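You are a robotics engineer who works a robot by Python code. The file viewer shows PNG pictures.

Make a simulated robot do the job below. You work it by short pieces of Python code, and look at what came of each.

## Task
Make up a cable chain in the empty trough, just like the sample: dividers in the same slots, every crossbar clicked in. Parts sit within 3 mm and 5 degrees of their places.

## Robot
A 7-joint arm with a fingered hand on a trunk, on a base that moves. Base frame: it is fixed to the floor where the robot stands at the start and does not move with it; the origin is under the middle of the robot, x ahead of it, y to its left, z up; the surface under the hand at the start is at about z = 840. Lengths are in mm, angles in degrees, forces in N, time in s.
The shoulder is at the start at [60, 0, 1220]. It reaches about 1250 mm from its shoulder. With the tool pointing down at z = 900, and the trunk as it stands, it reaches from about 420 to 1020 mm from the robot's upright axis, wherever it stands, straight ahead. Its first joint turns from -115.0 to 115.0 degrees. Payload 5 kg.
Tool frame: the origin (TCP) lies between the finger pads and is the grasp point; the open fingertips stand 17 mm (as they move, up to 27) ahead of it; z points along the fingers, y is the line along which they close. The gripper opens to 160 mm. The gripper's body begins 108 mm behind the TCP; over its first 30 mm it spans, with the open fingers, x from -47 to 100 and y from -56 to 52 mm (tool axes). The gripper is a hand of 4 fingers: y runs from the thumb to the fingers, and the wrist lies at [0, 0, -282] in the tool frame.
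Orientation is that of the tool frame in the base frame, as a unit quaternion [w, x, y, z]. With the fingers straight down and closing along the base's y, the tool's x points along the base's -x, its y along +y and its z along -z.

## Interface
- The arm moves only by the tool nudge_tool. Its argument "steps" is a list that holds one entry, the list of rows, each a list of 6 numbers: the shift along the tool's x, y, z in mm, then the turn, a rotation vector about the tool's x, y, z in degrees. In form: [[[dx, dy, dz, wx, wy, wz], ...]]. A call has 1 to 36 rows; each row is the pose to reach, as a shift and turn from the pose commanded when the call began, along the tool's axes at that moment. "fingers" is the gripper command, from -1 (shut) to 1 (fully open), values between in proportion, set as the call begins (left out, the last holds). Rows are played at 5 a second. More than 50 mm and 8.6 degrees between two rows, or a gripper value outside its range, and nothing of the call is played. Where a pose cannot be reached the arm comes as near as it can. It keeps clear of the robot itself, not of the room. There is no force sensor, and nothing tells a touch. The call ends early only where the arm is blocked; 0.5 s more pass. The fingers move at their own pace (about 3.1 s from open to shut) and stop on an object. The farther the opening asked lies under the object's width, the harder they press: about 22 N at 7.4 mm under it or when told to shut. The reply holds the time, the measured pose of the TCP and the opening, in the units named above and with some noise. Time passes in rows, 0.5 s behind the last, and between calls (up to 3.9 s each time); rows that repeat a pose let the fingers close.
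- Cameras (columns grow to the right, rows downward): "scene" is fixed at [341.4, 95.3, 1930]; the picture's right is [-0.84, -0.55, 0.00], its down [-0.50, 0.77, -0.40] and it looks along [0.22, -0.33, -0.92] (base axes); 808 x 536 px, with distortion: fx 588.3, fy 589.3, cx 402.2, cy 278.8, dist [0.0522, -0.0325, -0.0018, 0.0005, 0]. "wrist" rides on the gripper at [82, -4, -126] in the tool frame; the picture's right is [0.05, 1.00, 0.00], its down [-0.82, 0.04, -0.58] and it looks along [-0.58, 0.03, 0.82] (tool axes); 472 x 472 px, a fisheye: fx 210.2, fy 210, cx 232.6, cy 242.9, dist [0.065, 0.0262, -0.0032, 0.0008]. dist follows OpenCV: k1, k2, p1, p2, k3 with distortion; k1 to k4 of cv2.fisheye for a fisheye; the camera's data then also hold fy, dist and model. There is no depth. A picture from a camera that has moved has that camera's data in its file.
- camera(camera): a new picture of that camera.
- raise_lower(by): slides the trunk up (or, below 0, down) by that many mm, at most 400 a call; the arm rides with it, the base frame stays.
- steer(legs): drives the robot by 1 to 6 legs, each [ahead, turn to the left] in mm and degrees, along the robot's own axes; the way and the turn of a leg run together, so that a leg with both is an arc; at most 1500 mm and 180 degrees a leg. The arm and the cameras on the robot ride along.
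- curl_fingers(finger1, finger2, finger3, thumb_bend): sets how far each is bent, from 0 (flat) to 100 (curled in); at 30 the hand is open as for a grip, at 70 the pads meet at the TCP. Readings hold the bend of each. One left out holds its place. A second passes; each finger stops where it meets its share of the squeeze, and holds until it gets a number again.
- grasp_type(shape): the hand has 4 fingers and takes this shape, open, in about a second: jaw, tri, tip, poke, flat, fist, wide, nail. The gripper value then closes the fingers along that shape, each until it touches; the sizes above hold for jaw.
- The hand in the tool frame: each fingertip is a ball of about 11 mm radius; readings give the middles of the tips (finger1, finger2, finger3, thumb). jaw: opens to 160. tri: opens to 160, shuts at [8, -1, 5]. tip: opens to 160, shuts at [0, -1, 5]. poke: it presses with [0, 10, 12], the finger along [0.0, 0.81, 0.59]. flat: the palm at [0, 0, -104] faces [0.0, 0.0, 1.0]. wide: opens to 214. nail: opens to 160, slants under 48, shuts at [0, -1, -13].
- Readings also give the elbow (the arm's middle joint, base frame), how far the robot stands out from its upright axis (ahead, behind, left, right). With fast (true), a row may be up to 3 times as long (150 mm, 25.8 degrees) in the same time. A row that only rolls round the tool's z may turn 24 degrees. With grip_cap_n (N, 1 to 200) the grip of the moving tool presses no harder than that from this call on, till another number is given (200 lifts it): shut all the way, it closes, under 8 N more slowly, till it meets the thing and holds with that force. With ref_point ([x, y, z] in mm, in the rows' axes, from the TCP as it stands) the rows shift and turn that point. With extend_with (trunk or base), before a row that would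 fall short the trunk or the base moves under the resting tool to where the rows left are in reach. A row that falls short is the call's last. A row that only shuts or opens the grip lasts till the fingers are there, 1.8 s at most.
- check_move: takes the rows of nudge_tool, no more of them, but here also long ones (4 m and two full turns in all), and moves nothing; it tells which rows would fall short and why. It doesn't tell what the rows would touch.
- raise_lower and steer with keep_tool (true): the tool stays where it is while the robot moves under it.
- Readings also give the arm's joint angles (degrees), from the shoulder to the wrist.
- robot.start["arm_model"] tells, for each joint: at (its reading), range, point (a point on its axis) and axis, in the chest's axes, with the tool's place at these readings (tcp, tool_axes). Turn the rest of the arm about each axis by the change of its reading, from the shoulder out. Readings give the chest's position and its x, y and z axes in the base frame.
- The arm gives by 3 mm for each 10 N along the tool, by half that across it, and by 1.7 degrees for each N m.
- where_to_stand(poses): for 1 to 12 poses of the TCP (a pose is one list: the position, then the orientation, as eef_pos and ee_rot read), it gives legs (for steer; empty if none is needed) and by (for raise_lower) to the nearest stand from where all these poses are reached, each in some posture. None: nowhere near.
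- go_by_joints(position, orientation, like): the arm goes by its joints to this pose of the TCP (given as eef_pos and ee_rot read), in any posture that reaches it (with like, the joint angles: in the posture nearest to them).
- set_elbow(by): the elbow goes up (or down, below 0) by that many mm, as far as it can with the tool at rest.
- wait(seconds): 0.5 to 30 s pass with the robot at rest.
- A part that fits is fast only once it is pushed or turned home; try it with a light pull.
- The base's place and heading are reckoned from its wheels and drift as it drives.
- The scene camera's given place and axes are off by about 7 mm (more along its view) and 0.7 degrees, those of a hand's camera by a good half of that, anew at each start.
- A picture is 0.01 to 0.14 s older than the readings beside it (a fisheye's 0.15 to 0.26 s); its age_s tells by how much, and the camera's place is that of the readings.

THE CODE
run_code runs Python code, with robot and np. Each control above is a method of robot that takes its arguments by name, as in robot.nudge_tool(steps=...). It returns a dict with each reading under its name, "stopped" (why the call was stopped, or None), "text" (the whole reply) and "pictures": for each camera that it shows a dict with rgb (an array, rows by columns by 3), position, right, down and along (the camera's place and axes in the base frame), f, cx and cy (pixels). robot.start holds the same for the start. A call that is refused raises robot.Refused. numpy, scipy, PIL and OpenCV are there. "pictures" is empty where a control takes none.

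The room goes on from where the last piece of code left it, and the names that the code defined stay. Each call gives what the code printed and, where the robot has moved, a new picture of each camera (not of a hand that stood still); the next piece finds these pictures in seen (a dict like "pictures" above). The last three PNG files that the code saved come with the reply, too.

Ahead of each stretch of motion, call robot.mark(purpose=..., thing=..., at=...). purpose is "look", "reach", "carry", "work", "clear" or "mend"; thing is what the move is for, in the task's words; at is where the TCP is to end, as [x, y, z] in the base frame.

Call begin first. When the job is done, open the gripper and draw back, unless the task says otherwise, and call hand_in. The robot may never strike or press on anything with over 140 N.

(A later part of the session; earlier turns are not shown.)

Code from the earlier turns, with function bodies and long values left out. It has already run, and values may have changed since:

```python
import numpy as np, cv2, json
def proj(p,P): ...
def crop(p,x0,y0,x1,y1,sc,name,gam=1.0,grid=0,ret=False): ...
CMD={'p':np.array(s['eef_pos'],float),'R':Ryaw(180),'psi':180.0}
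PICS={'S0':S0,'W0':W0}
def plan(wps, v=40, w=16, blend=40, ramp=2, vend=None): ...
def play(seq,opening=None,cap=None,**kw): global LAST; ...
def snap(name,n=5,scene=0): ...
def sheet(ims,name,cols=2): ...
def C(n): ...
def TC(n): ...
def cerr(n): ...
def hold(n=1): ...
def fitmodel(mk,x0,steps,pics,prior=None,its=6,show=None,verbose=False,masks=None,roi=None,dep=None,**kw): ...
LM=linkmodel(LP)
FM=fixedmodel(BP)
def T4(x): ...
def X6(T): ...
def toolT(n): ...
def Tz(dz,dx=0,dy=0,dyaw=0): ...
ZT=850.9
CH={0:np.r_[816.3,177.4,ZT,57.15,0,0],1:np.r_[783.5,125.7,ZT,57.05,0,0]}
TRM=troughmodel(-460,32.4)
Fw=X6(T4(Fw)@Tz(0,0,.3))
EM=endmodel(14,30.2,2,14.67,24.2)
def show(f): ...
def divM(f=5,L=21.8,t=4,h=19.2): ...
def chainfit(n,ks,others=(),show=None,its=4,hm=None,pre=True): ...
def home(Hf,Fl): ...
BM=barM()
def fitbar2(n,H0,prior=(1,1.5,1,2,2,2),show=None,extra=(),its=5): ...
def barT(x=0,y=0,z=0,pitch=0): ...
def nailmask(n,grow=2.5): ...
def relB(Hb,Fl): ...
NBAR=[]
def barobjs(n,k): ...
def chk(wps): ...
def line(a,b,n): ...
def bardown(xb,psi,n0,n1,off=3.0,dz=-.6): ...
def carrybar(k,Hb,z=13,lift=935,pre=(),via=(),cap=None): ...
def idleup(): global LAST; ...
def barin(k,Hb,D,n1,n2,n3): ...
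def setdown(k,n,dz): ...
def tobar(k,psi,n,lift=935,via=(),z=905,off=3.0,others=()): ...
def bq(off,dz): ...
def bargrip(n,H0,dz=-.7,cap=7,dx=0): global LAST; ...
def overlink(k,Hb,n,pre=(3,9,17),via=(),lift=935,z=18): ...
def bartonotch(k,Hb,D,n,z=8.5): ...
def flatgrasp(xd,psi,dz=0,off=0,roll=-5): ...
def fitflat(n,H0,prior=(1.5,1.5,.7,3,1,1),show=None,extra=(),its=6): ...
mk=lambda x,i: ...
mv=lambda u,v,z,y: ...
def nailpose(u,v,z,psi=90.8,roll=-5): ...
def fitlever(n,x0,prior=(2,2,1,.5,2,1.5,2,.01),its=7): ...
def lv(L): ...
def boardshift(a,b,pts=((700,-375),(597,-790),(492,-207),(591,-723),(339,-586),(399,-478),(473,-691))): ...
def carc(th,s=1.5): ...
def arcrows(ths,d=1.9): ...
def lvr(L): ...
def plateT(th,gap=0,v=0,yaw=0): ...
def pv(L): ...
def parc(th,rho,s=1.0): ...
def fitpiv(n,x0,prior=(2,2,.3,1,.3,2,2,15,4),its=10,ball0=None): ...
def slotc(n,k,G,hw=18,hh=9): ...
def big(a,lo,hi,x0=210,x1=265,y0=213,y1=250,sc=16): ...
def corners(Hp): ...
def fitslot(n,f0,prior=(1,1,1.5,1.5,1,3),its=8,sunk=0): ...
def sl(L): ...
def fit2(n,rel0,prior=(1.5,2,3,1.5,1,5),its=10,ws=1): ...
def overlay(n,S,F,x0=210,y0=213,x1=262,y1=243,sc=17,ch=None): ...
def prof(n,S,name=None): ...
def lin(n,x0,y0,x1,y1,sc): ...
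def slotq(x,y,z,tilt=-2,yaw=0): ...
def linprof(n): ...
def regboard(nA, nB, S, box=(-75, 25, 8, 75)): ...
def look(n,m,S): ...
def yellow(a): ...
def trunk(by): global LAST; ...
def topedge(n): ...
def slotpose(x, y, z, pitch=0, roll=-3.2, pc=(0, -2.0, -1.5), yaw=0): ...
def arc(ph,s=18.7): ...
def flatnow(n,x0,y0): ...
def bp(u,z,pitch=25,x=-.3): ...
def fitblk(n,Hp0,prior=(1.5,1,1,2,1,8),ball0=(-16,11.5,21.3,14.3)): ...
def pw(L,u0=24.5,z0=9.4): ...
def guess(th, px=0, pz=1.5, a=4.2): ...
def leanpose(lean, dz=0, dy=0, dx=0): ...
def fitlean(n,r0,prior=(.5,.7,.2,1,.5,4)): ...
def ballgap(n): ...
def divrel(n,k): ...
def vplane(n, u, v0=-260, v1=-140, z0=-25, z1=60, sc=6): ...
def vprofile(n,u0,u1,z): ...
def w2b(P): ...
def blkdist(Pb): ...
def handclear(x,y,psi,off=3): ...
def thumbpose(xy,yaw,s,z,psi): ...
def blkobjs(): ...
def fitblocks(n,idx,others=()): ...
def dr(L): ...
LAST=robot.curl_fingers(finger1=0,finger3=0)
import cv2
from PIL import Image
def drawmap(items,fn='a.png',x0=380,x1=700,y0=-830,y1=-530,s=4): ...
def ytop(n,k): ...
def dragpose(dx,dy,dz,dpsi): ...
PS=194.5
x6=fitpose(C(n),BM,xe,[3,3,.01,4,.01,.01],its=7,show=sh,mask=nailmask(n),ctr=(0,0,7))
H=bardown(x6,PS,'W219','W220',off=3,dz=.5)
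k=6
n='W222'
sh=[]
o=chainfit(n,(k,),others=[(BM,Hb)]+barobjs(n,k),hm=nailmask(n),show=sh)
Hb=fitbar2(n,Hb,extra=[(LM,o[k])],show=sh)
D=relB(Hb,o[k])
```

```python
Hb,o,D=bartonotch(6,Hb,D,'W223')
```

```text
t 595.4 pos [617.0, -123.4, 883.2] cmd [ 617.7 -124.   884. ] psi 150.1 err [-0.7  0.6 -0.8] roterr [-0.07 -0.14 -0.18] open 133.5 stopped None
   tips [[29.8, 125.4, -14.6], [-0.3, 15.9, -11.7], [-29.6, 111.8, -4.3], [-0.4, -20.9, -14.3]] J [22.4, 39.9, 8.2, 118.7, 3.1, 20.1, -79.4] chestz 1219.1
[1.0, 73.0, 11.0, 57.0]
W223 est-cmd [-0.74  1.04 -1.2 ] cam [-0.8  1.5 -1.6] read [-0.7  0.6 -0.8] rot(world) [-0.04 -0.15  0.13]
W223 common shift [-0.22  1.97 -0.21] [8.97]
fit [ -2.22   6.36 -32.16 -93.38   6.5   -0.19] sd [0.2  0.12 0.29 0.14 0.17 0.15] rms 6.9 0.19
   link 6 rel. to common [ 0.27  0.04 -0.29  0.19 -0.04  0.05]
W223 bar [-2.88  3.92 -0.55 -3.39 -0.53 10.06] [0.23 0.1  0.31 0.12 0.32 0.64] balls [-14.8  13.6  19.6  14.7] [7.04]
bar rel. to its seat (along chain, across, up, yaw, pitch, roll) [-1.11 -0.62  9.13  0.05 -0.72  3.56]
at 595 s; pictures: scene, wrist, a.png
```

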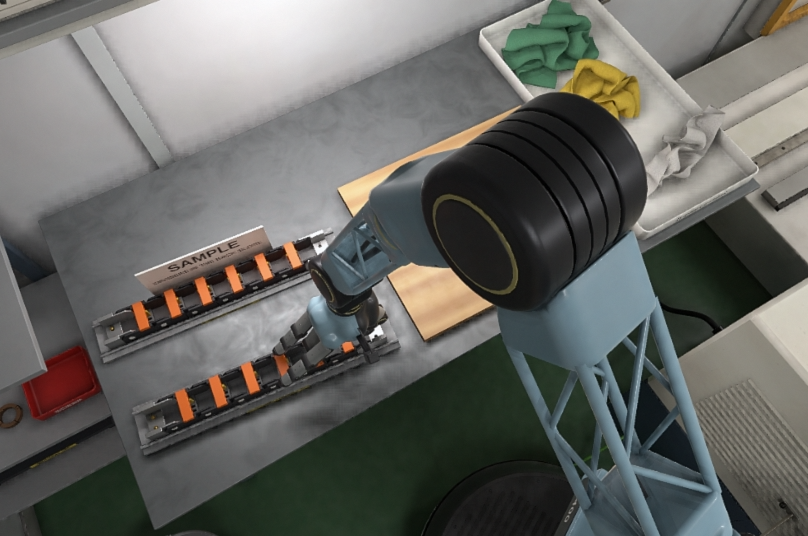

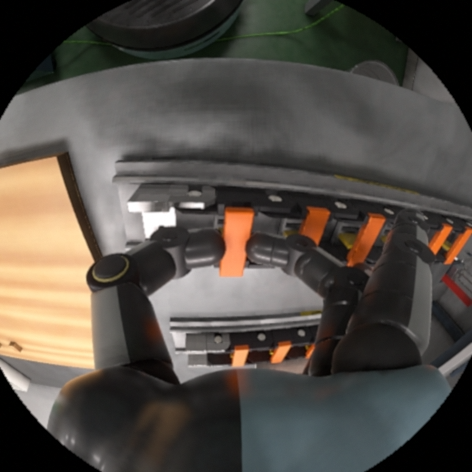

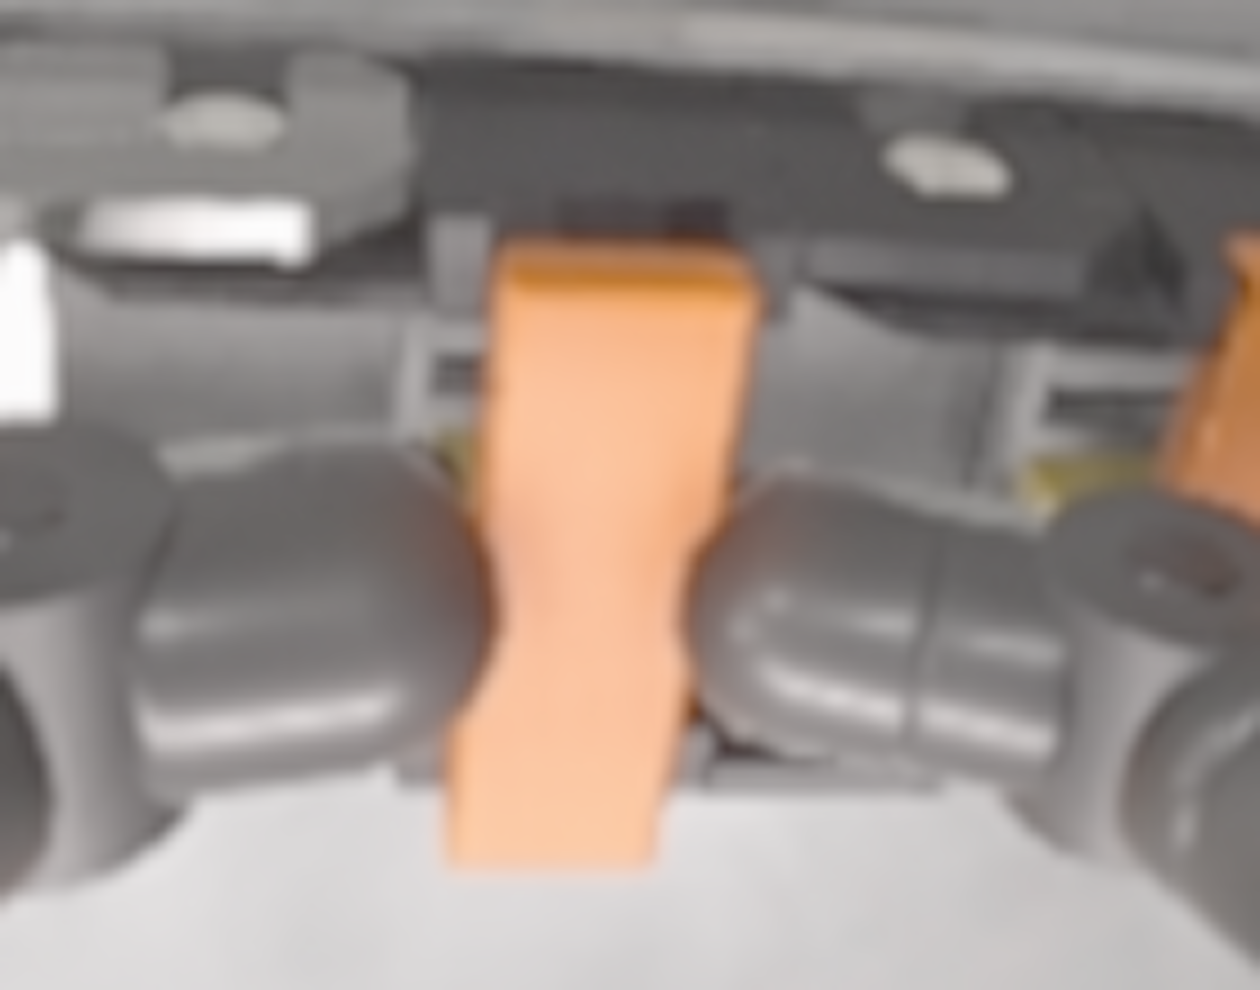

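```python
H3,o,D,ok=barin(6,Hb,D,'W224','W225','W226'); print(ok)
```

```text
t 596.9 pos [618.5, -122.6, 874.5] cmd [ 618.1 -123.1  872.9] psi 150.1 err [0.4 0.5 1.6] roterr [-0.35 -0.29 -0.3 ] open 133.5 stopped None
   tips [[29.8, 125.4, -14.6], [-0.2, 14.8, -13.4], [-30.3, 116.2, -6.8], [-0.1, -20.1, -15.0]] J [22.6, 40.9, 8.5, 118.7, 3.1, 19.0, -79.5] chestz 1219.1
W224 est-cmd [-0.2   1.03  1.05] cam [-0.8  1.6  0.5] read [0.4 0.5 1.6] rot(world) [ 0.11 -0.4   0.16]
W224 common shift [-0.83  1.92 -0.14] [9.62]
fit [ -2.47   6.64 -23.1  -93.37   6.75   0.07] sd [0.18 0.11 0.22 0.11 0.17 0.14] rms 6.18 0.17
   link 6 rel. to common [ 0.31  0.05 -0.28  0.23 -0.05  0.18]
W224 bar [-3.72  3.99 -0.01 -2.56  0.99 10.08] [0.23 0.11 0.29 0.12 0.35 0.68] balls [-14.6  14.   19.6  15.5] [6.56]
bar rel. to its seat (along chain, across, up, yaw, pitch, roll) [-0.01 -1.07  0.7   0.68  1.15  3.33]
t 598.0 pos [618.7, -121.2, 872.4] cmd [ 618.1 -123.1  867.9] psi 150.1 err [0.6 1.9 4.5] roterr [-0.68 -0.2  -0.29] open 133.4 stopped None
   tips [[29.8, 125.4, -14.6], [0.6, 15.6, -14.5], [-30.3, 116.2, -6.8], [-0.5, -20.4, -15.5]] J [23.1, 41.2, 8.9, 118.6, 3.1, 18.6, -79.7] chestz 1217.9
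W225 est-cmd [0.34 2.11 4.8 ] cam [0.  2.4 5.1] read [0.6 1.9 4.5] rot(world) [ 0.41 -0.66  0.19]
W225 common shift [-0.76  0.53  0.78] [11.6]
fit [ -2.58   6.34 -20.91 -93.39   7.1    0.2 ] sd [0.19 0.11 0.21 0.12 0.16 0.14] rms 7.62 0.204
   link 6 rel. to common [ 0.44 -0.08 -0.42  0.24 -0.09  0.25]
W225 bar [-4.33  3.67  0.92 -2.83  0.67  9.71] [0.25 0.11 0.31 0.13 0.34 0.73] balls [-14.8  15.5  19.6  16.7] [6.03]
bar rel. to its seat (along chain, across, up, yaw, pitch, roll) [ 0.04 -1.51 -0.54  0.48  0.94  2.62]
t 599.8 pos [617.3, -121.8, 881.5] cmd [ 618.1 -123.1  881.7] psi 150.1 err [-0.8  1.3 -0.2] roterr [-0.    0.08 -0.05] open 133.2 stopped None
   tips [[29.8, 125.4, -14.6], [0.2, 14.2, -12.6], [-29.6, 115.8, -7.2], [-0.1, -21.3, -13.8]] J [22.3, 40.1, 8.3, 118.7, 2.9, 19.9, -79.0] chestz 1217.8
W226 est-cmd [-0.27  1.85 -0.33] cam [ 0.2  2.4 -0.4] read [-0.8  1.3 -0.2] rot(world) [-0.05 -0.01  0.06]
W226 common shift [-0.83  0.17  0.05] [11.8]
fit [ -2.96   6.18 -28.01 -94.36   5.79  -0.42] sd [0.16 0.12 0.22 0.12 0.17 0.15] rms 11.82 0.333
   link 6 rel. to common [ 0.14  0.12  1.93 -0.86 -0.66  0.04]
W226 bar [-3.85  4.33 -3.4  -2.42 -4.98  7.5 ] [0.25 0.12 0.33 0.14 0.34 0.79] balls [-13.8  13.5  19.8  14.6] [10.2]
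bar rel. to its seat (along chain, across, up, yaw, pitch, roll) [-0.58 -0.93  2.12  2.43 -5.18  1.68]
link height 1.9553698253937455 pressed 0.2986349263046577
True
at 600 s; pictures: scene, wrist, a.png
```

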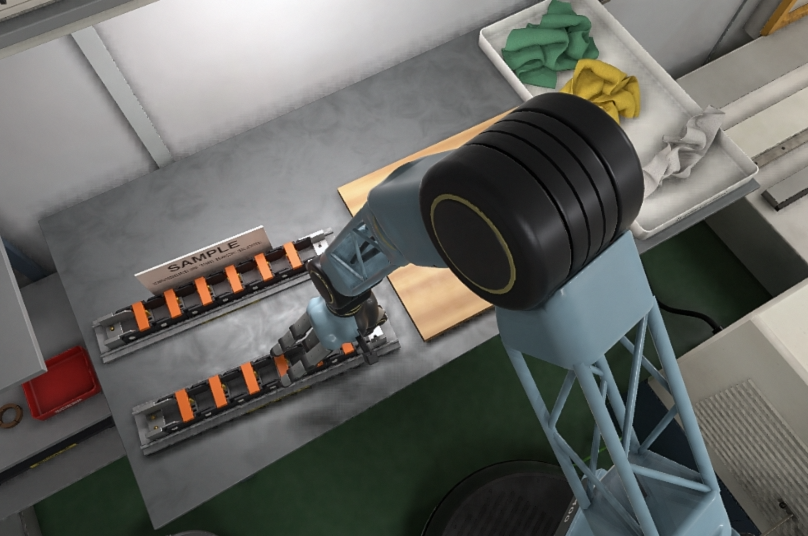

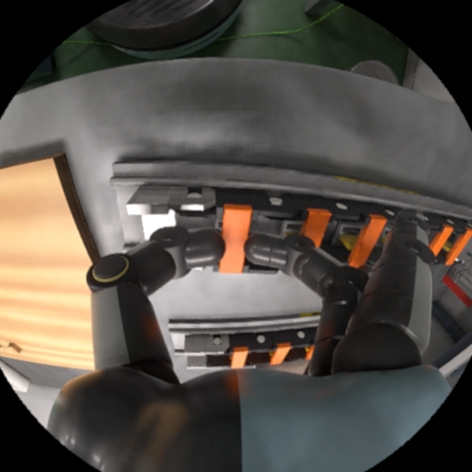

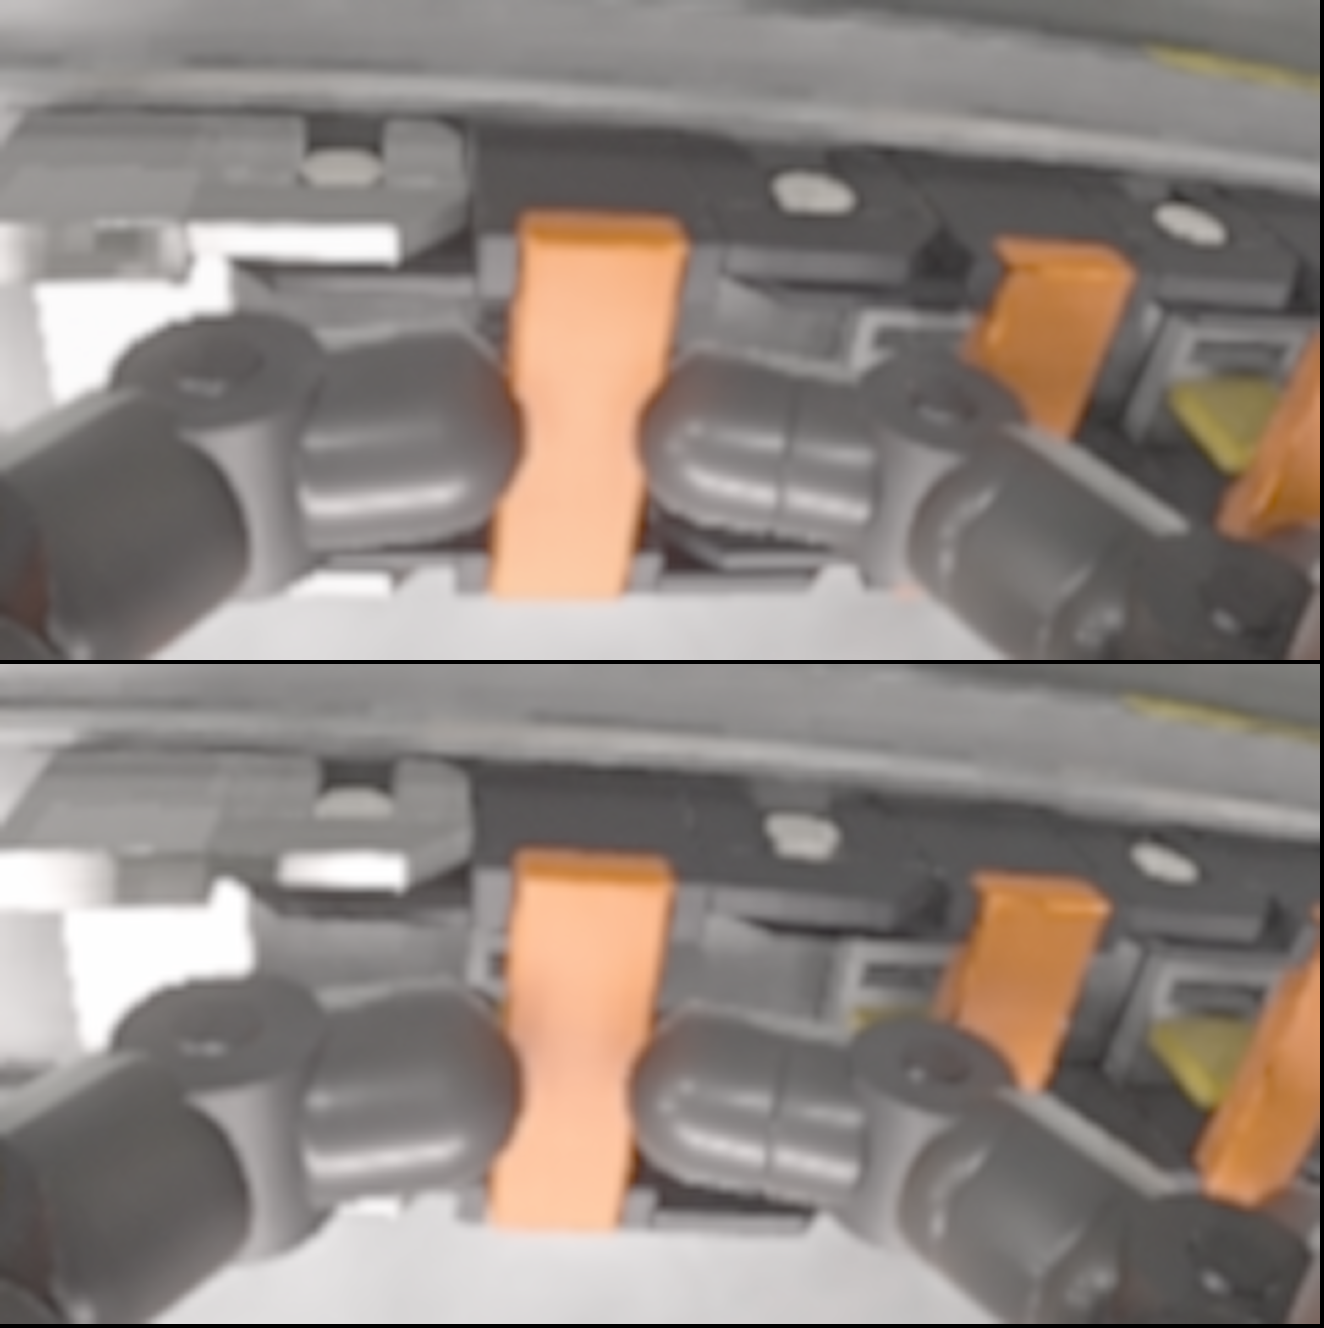

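```python
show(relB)
n='W226'; Ti=np.linalg.inv(toolT(n)); Ti=T4(np.r_[-.8,1.2,0,0,0,0])@Ti
F0=Ti@T4(np.array(CH[6],float)); MM=lambda j:{0:FM,7:EM}.get(j,LM)
oth=[(TRM,X6(Ti@T4(Fw)))]+[(MM(j),X6(Ti@T4(np.array(CH[j],float)))) for j in (5,7)]+barobjs(n,6)
sh=[]
def mdl(x,i):
    F=F0@T4(x[:6]); return [(LM,X6(F)),(BM,X6(F@T4(np.r_[0,0,x[6],0,0,0])@barT())),(divM(0),X6(F@Tz(7,0,-8)))]
x,sd,rms=fitmodel(lambda x,i:mdl(x,i)+oth,np.array([0,0,4,0,0,0,0.]),[.4,.4,.6,.5,.5,.7,.5],[TC(n)],prior=[1.5,1.5,3,2,3,6,3],its=8,show=sh,sig=.75,masks=[nailmask(n)],roi=lambda x,i:mdl(x,i)[:2])
print(x.round(2),sd.round(2),rms); sheet(sh,'b.png',1)
sheet([crop(C(m),190,185,290,285,6.5,None,gam=.5,ret=True) for m in ('W223','W225','W226')],'a.png',3)
```

```text
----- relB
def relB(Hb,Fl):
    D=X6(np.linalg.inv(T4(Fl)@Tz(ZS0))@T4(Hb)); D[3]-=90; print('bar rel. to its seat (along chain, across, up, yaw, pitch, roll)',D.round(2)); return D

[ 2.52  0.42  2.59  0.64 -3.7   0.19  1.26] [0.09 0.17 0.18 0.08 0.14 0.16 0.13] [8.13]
at 600 s; pictures: b.png, a.png
```

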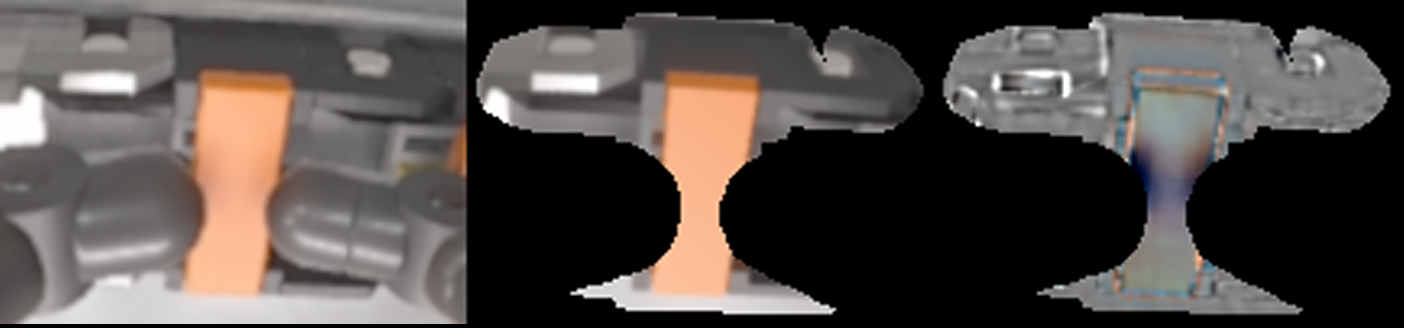

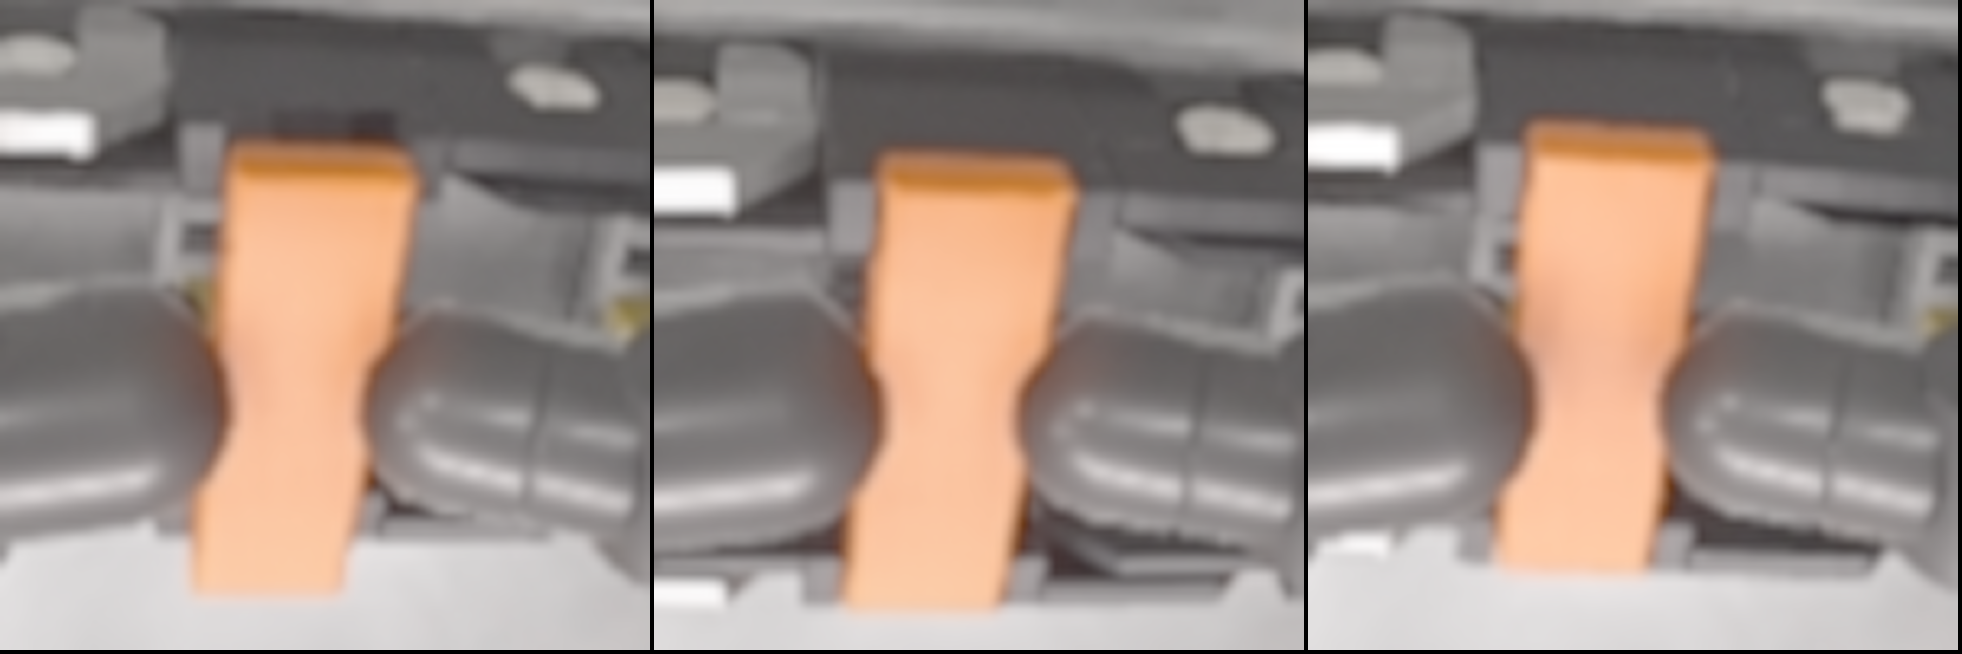

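```python
robot.mark(purpose='work',thing='crossbar',at=[round(float(v),1) for v in CMD['p']+[0,0,-7.5]])
o=setdown(6,'W227',-7.5)
print(CMD['p'],NBAR)
```

```text
t 601.1 pos [618.5, -122.4, 877.0] cmd [ 618.1 -123.1  874.2] psi 150.1 err [0.4 0.7 2.8] roterr [ 0.05 -0.17 -0.07] open 132.8 stopped None
   tips [[29.8, 125.4, -14.6], [-0.2, 14.4, -12.6], [-29.6, 121.1, -11.5], [0.0, -20.4, -14.8]] J [22.2, 40.6, 8.2, 118.6, 2.8, 19.4, -78.8] chestz 1217.8
t 603.8 pos [618.1, -121.1, 905.0] cmd [ 618.1 -123.1  906.2] psi 150.1 err [ 0.   2.  -1.2] roterr [-0.07 -0.14 -0.18] open 29.0 stopped None
   tips [[29.8, 125.4, -14.6], [-0.3, 23.9, -12.2], [-29.9, 124.0, -13.6], [-0.1, -26.7, -14.2]] J [22.6, 37.6, 8.7, 118.9, 2.7, 22.2, -78.6] chestz 1218.1
[1.0, 68.0, 2.0, 53.0]
W227 est-cmd [-0.02  2.47 -0.88] cam [-0.1  3.  -0.6] read [ 0.   2.  -1.2] rot(world) [-0.07 -0.13  0.11]
W227 common shift [-0.67 -1.03  0.33] [12.27]
fit [ -2.14   8.26 -53.2  -92.69   6.42   0.02] sd [0.17 0.08 0.28 0.1  0.15 0.15] rms 7.82 0.206
   link 6 rel. to common [ 0.4   0.78  0.19  0.85 -0.08  0.18]
fit [  0.59  68.38 -46.51 -93.41   6.83  -0.6 ] sd [0.19 0.15 0.35 0.1  0.14 0.12] rms 17.03 0.49
   link 7 rel. to common [-0.15 -0.29  0.03 -0.07  0.33 -0.36]
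fit [ -3.07   5.91 -30.89  -2.35   0.34   6.97] sd [0.39 0.13 0.61 0.19 0.5  0.84] rms 7.49 0.195
bar rel. to its seat (along chain, across, up, yaw, pitch, roll) [-0.12 -0.81 -0.11  0.3   0.39  0.54]
[ 618.06850178 -123.06367042  906.21001777] [1, 2, 3, 4, 5, 6]
at 604 s; pictures: scene, wrist, a.png
```

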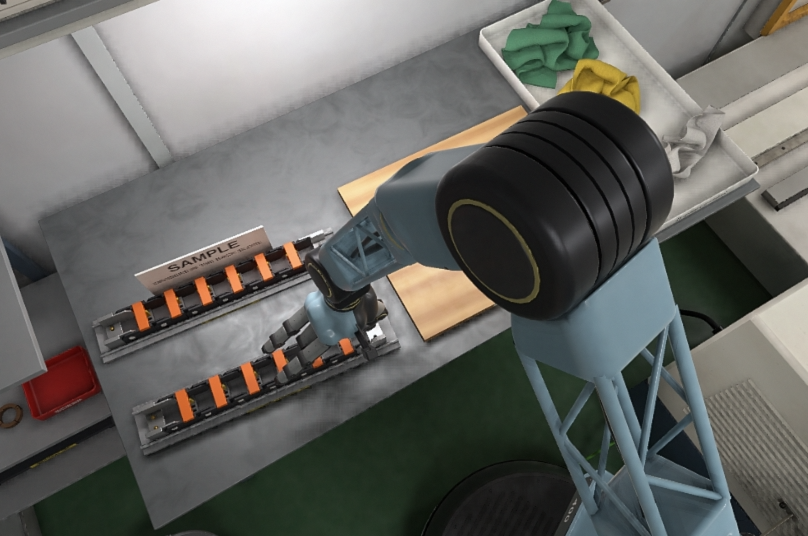

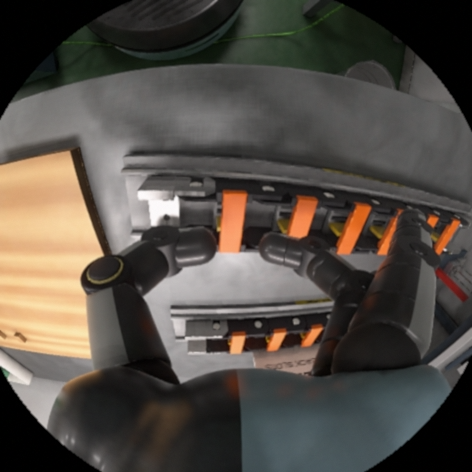

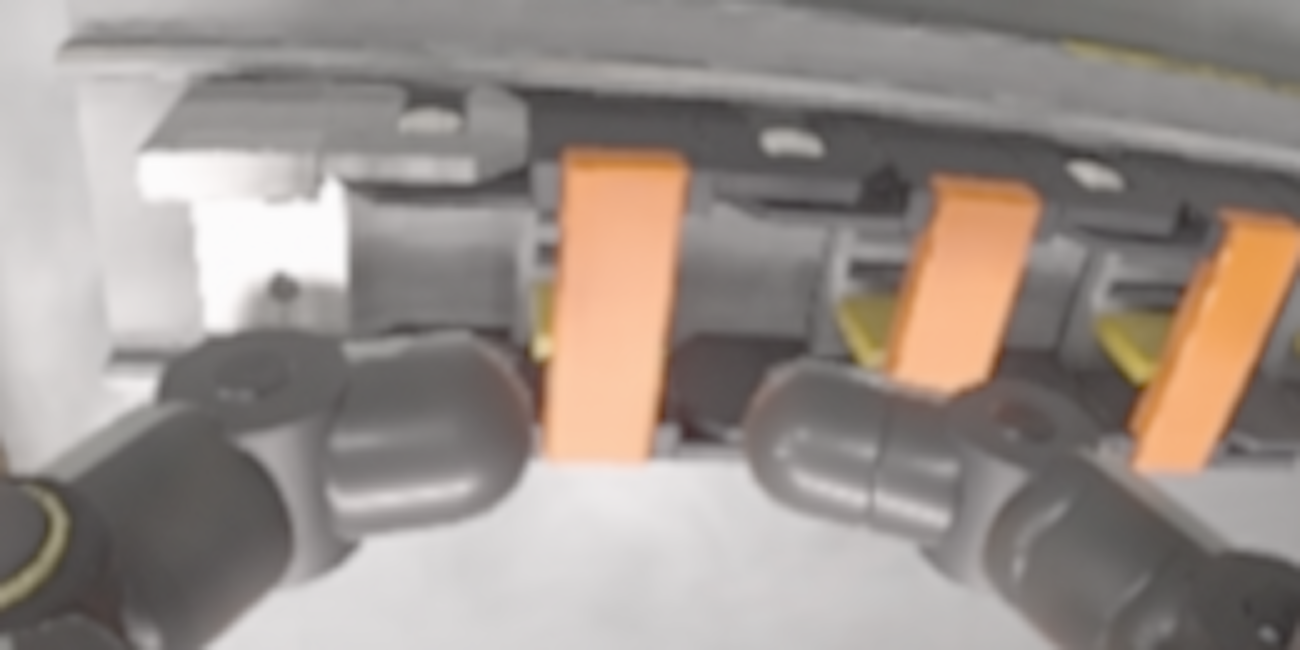

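```python
Fi=np.linalg.inv(T4(Fw))
for j in range(8): print(j,X6(Fi@T4(np.array(CH[j],float))).round(2))
print(Fw)
print([ (m['V'].min(0).round(1).tolist(),m['V'].max(0).round(1).tolist()) for m in TRM])
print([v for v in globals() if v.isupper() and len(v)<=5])
```

```text
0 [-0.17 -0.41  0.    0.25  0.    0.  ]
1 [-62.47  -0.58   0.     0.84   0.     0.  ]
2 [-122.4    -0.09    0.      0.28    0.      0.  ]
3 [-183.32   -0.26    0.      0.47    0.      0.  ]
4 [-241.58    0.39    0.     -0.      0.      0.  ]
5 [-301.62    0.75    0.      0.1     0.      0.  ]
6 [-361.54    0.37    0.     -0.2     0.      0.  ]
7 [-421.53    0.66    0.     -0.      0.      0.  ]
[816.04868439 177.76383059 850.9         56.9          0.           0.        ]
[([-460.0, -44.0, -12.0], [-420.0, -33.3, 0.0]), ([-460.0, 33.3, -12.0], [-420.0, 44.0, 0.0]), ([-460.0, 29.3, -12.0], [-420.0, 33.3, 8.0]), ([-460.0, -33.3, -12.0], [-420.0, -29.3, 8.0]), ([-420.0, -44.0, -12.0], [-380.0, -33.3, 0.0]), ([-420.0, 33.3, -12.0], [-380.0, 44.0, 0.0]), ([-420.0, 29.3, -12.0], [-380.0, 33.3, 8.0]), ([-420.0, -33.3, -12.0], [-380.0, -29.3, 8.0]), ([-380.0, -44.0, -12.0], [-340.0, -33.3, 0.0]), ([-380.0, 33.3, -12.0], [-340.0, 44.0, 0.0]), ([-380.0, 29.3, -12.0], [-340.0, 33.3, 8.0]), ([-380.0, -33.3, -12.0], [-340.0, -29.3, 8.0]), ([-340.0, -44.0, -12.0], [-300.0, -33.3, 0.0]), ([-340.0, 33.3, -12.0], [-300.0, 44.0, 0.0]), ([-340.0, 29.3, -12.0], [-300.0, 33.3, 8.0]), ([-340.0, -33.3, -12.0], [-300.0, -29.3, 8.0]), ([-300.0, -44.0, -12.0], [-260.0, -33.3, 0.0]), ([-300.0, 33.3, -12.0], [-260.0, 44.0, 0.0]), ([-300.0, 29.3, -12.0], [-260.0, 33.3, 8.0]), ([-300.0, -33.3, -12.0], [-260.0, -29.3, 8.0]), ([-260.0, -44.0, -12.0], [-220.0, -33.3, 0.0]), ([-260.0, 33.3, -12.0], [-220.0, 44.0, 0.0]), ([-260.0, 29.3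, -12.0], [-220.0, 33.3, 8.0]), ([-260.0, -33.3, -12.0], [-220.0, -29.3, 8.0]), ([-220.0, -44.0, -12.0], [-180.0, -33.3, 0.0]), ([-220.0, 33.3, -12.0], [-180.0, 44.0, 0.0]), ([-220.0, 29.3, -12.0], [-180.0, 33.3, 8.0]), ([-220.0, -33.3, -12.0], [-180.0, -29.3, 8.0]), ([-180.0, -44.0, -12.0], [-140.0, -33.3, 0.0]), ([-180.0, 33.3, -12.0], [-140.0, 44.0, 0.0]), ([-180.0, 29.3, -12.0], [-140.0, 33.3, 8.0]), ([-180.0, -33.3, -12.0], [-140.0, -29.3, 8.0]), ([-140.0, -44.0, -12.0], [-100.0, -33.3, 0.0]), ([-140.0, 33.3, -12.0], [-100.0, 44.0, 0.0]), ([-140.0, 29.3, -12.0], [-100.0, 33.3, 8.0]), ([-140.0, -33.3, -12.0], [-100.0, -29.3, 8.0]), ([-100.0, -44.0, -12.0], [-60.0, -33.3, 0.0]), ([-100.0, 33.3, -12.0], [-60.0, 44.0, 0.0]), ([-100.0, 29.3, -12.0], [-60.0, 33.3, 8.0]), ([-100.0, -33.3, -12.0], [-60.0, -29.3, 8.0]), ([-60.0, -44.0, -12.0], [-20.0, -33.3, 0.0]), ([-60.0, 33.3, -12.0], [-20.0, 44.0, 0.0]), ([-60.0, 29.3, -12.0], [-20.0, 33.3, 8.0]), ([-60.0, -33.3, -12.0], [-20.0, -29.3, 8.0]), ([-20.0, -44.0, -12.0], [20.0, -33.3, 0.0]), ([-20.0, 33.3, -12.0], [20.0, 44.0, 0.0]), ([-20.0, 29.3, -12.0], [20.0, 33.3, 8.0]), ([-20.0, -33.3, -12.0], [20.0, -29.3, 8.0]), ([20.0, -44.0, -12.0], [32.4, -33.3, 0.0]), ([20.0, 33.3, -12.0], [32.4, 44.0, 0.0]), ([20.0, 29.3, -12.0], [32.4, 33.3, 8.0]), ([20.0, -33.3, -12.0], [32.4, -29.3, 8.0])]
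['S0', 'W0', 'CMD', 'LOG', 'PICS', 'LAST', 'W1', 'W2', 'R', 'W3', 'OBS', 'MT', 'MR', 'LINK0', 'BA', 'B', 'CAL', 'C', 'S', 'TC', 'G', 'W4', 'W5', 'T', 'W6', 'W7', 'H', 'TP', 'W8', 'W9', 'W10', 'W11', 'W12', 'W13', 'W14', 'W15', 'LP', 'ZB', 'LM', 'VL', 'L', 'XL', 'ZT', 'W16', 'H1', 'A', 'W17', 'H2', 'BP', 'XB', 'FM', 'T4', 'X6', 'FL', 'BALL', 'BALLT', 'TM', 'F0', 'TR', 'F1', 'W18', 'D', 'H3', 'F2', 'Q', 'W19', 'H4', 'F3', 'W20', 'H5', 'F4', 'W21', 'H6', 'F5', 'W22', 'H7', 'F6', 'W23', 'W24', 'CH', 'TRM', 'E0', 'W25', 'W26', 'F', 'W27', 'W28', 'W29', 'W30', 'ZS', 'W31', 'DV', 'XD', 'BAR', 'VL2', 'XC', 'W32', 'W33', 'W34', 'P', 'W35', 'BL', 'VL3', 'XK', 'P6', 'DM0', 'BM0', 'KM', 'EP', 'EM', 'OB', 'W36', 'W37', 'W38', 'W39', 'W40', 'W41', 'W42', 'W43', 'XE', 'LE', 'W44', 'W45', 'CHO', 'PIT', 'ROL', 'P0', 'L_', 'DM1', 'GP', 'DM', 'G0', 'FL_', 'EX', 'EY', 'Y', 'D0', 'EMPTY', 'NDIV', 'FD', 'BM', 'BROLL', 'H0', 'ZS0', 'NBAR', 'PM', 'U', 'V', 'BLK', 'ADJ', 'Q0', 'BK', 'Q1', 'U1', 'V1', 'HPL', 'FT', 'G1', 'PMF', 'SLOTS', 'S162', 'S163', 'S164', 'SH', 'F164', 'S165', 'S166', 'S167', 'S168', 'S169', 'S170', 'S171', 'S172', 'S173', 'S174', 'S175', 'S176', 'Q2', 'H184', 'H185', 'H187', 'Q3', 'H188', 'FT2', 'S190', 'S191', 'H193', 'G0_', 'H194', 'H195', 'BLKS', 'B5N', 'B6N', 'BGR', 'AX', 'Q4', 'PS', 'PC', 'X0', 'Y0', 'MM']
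at 604 s; pictures: none, as the robot has not moved
```

```python
MM=lambda j:{0:FM,7:EM}.get(j,LM)
def along(n,ks=(4,5,6,7),bars=(1,2,3,4,5,6),show=None):
    Ti=np.linalg.inv(toolT(n)); hm=nailmask(n); Tw=Ti@T4(Fw)
    def objs(x):
        Tt=Tw@T4(np.r_[x[:3],0,0,0]); O=[(TRM,X6(Tt))]
        for i,j in enumerate(ks):
            F=Tt@T4(np.array([-60*j+x[3+2*i],x[4+2*i],0,0,0,0])); O.append((MM(j),X6(F)))
            if j in bars: O.append((BM,X6(F@barT())))
            if 1<=j<=6: O.append((divM(0),X6(F@Tz(7,0,-8))))
        return O
    x0=np.r_[0,0,0,[v for j in ks for v in (-.7,0.3)]]
    end=[m for m in TRM if m['V'][:,0].max()<=-300]
    x,sd,rms=fitmodel(lambda x,i:objs(x),x0,[.4,.4,.6]+[.4,.4]*len(ks),[TC(n)],prior=[1.5,1.5,1.5]+[3,1.5]*len(ks),its=6,sig=.75,masks=[hm],show=show,roi=lambda x,i:[(end,objs(x)[0][1])]+objs(x)[1:],ss=2)
    print(n,'trough',x[:3].round(2),'links',x[3:].reshape(-1,2).round(2).tolist(),rms); return x
sh=[]
along('W213',bars=(1,2,3,4,5),show=sh); along('W227',show=sh); sheet(sh,'a.png',1)
```

```text
W213 trough [ 1.46  0.26 -1.02] links [[-3.09, -0.85], [-4.42, -1.27], [-4.61, -1.51], [-5.99, -2.43]] [12.14]
W227 trough [2.63 0.49 0.82] links [[-2.93, -0.3], [-2.91, -0.09], [-3.11, -0.23], [-3.14, -0.33]] [9.83]
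at 604 s; pictures: a.png
```

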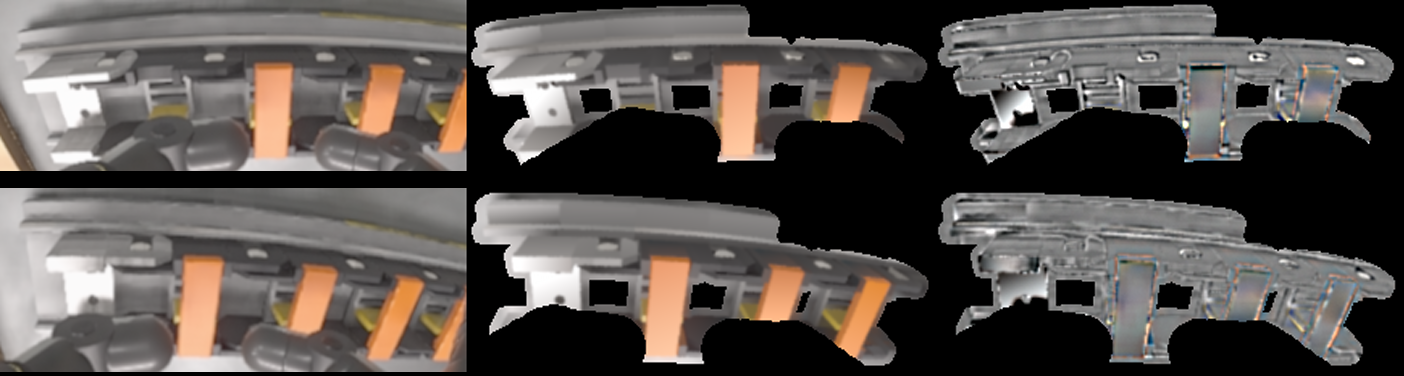

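```python
cs=C('SW214')
for P in ([505,-340,1010],[505,-340,1300],[575,-232,1010],[560,-240,1120]): print(P,proj(cs,np.array(P,float)).round())
tgt=np.array([490,-365,1020,150,0,0.])
robot.mark(purpose='clear',thing='cable chain',at=[float(v) for v in tgt[:3]])
p=hold()[0]; a=p+(tgt-p)*.04; a[2]=985
seq=plan([a,tgt],v=40,blend=50,ramp=2)
print(np.round(seq,0)[:5])
play(seq+[seq[-1]]*1,opening=160)
print(LAST['opening'])
```

```text
[505, -340, 1010] [462. 251.]
[505, -340, 1300] [484. 150.]
[575, -232, 1010] [394. 279.]
[560, -240, 1120] [404. 251.]
[[ 617. -125.  918.  150.    0.   -6.]
 [ 616. -128.  943.  150.    0.   -6.]
 [ 608. -141.  975.  150.    0.   -6.]
 [ 593. -171.  990.  150.    0.   -5.]
 [ 576. -203.  996.  150.    0.   -4.]]
t 606.4 pos [491.2, -365.7, 1018.5] cmd [ 490. -365. 1020.] psi 150.0 err [ 1.2 -0.7 -1.5] roterr [-0.47  0.01 -0.2 ] open 159.7 stopped None
   tips [[29.8, 125.4, -14.6], [0.3, 90.8, 7.5], [-29.9, 124.0, -13.6], [0.2, -92.5, 4.0]] J [43.4, 26.3, 3.5, 117.8, -1.9, 36.1, -98.9] chestz 1218.0
159.7
at 606 s; pictures: scene, wrist
```

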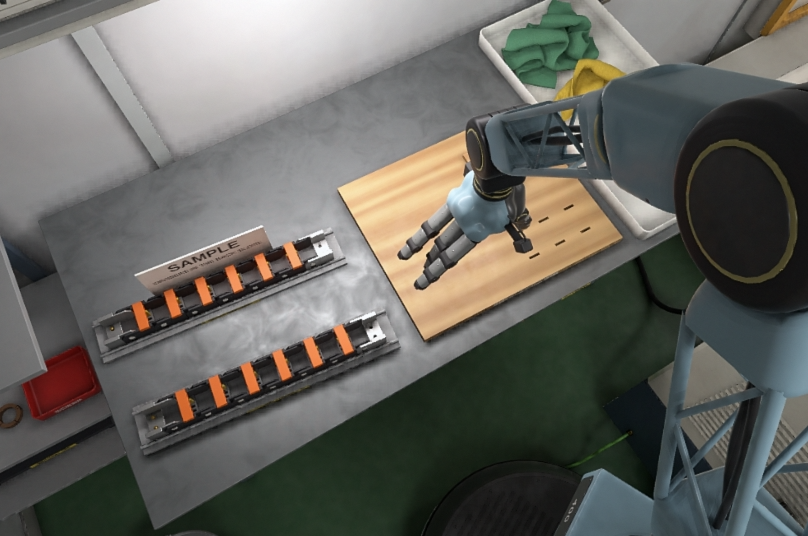

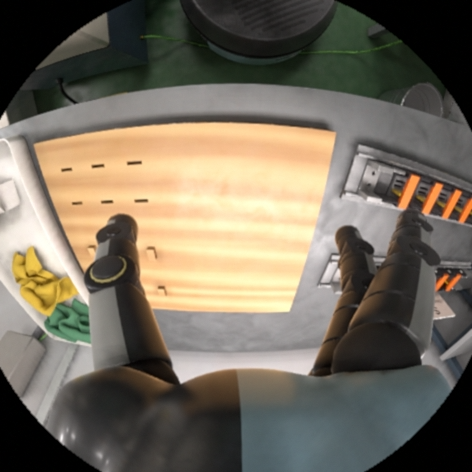

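```python
snap('W228',8,scene=16); cs=C('SW228')
def strip(c,org,yaw,z,x0=-480,x1=50,h=50,sc=2.6):
    a=np.radians(yaw); ex=np.array([np.cos(a),np.sin(a)]); ey=np.array([-ex[1],ex[0]])
    xs=np.arange(x1,x0,-1/sc); ys=np.arange(-h,h,1/sc); Xg,Yg=np.meshgrid(xs,ys)
    P=np.array(org[:2])+Xg[...,None]*ex+Yg[...,None]*ey
    uv=proj(c,np.concatenate([P,np.full(Xg.shape+(1,),z)],-1)).astype(np.float32)
    return cv2.remap(c['rgb'].astype(np.float32),uv[...,0],uv[...,1],cv2.INTER_CUBIC),Xg,Yg
from scipy import ndimage as ndi
def bars(im,Xg,Yg):
    w=np.clip((im[...,0]-im[...,2]-25)/(110-25),0,1)*(im[...,0]-im[...,1]>30)
    lab,nn=ndi.label(w>.3); out=[]
    for i in range(1,nn+1):
        m=ndi.binary_dilation(lab==i,iterations=3)
        if (lab==i).sum()<2000: continue
        W_=w*m; x=(W_*Xg).sum()/W_.sum(); y=(W_*Yg).sum()/W_.sum()
        cv=np.cov(np.stack([Xg[m],Yg[m]]),aweights=W_[m]+1e-9); ang=np.degrees(.5*np.arctan2(2*cv[0,1],cv[1,1]-cv[0,0]))
        out.append((x,y,ang,np.sqrt(12*cv[1,1])))
    return np.array(sorted(out,reverse=True))
ztop=ZT+33
mine=strip(cs,Fw,Fw[3],ztop); print('mine\n',bars(*mine).round(1))
a=np.radians(Fw[3]); ex=np.array([np.cos(a),np.sin(a)]); ey=np.array([-ex[1],ex[0]])
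off=(np.array([961.6,47.5])-Fw[:2])@ey; So=Fw[:2]+off*ey; print('sample offset',off)
samp=strip(cs,So,Fw[3],ztop); print('sample\n',bars(*samp).round(1))
g=lambda im:(255*(np.clip(im,0,255)/255)**.7).astype(np.uint8)
low=[strip(cs,o_,Fw[3],ZT+4)[0] for o_ in (So,Fw)]
Image.fromarray(np.vstack([g(samp[0]),g(mine[0]),g(low[0]),g(low[1])])).save('a.png')
crop(PICS['SW228'],80,210,410,460,4,'b.png',gam=.7)
crop(C('W228'),335,135,472,300,7,'c.png',gam=.6)
```

```text
mine
 [[ -62.    -0.6   -0.8   56.9]
 [-121.9   -0.8   -0.1   57.1]
 [-181.5   -0.5   -0.1   57.4]
 [-241.1    0.    -0.2   57.2]
 [-300.7    0.3   -0.1   57.3]
 [-360.7    0.4   -0.8   57.6]]
sample offset -193.068394652927
sample
 [[ -33.2   -2.    -1.7   57.1]
 [ -93.1   -3.2   -1.    57.9]
 [-153.    -4.5   -1.    58.2]
 [-213.    -5.7   -1.5   58.5]
 [-272.9   -7.    -1.    59. ]
 [-332.6   -7.4   -1.4   57.5]]
at 606 s; pictures: a.png, b.png, c.png
```

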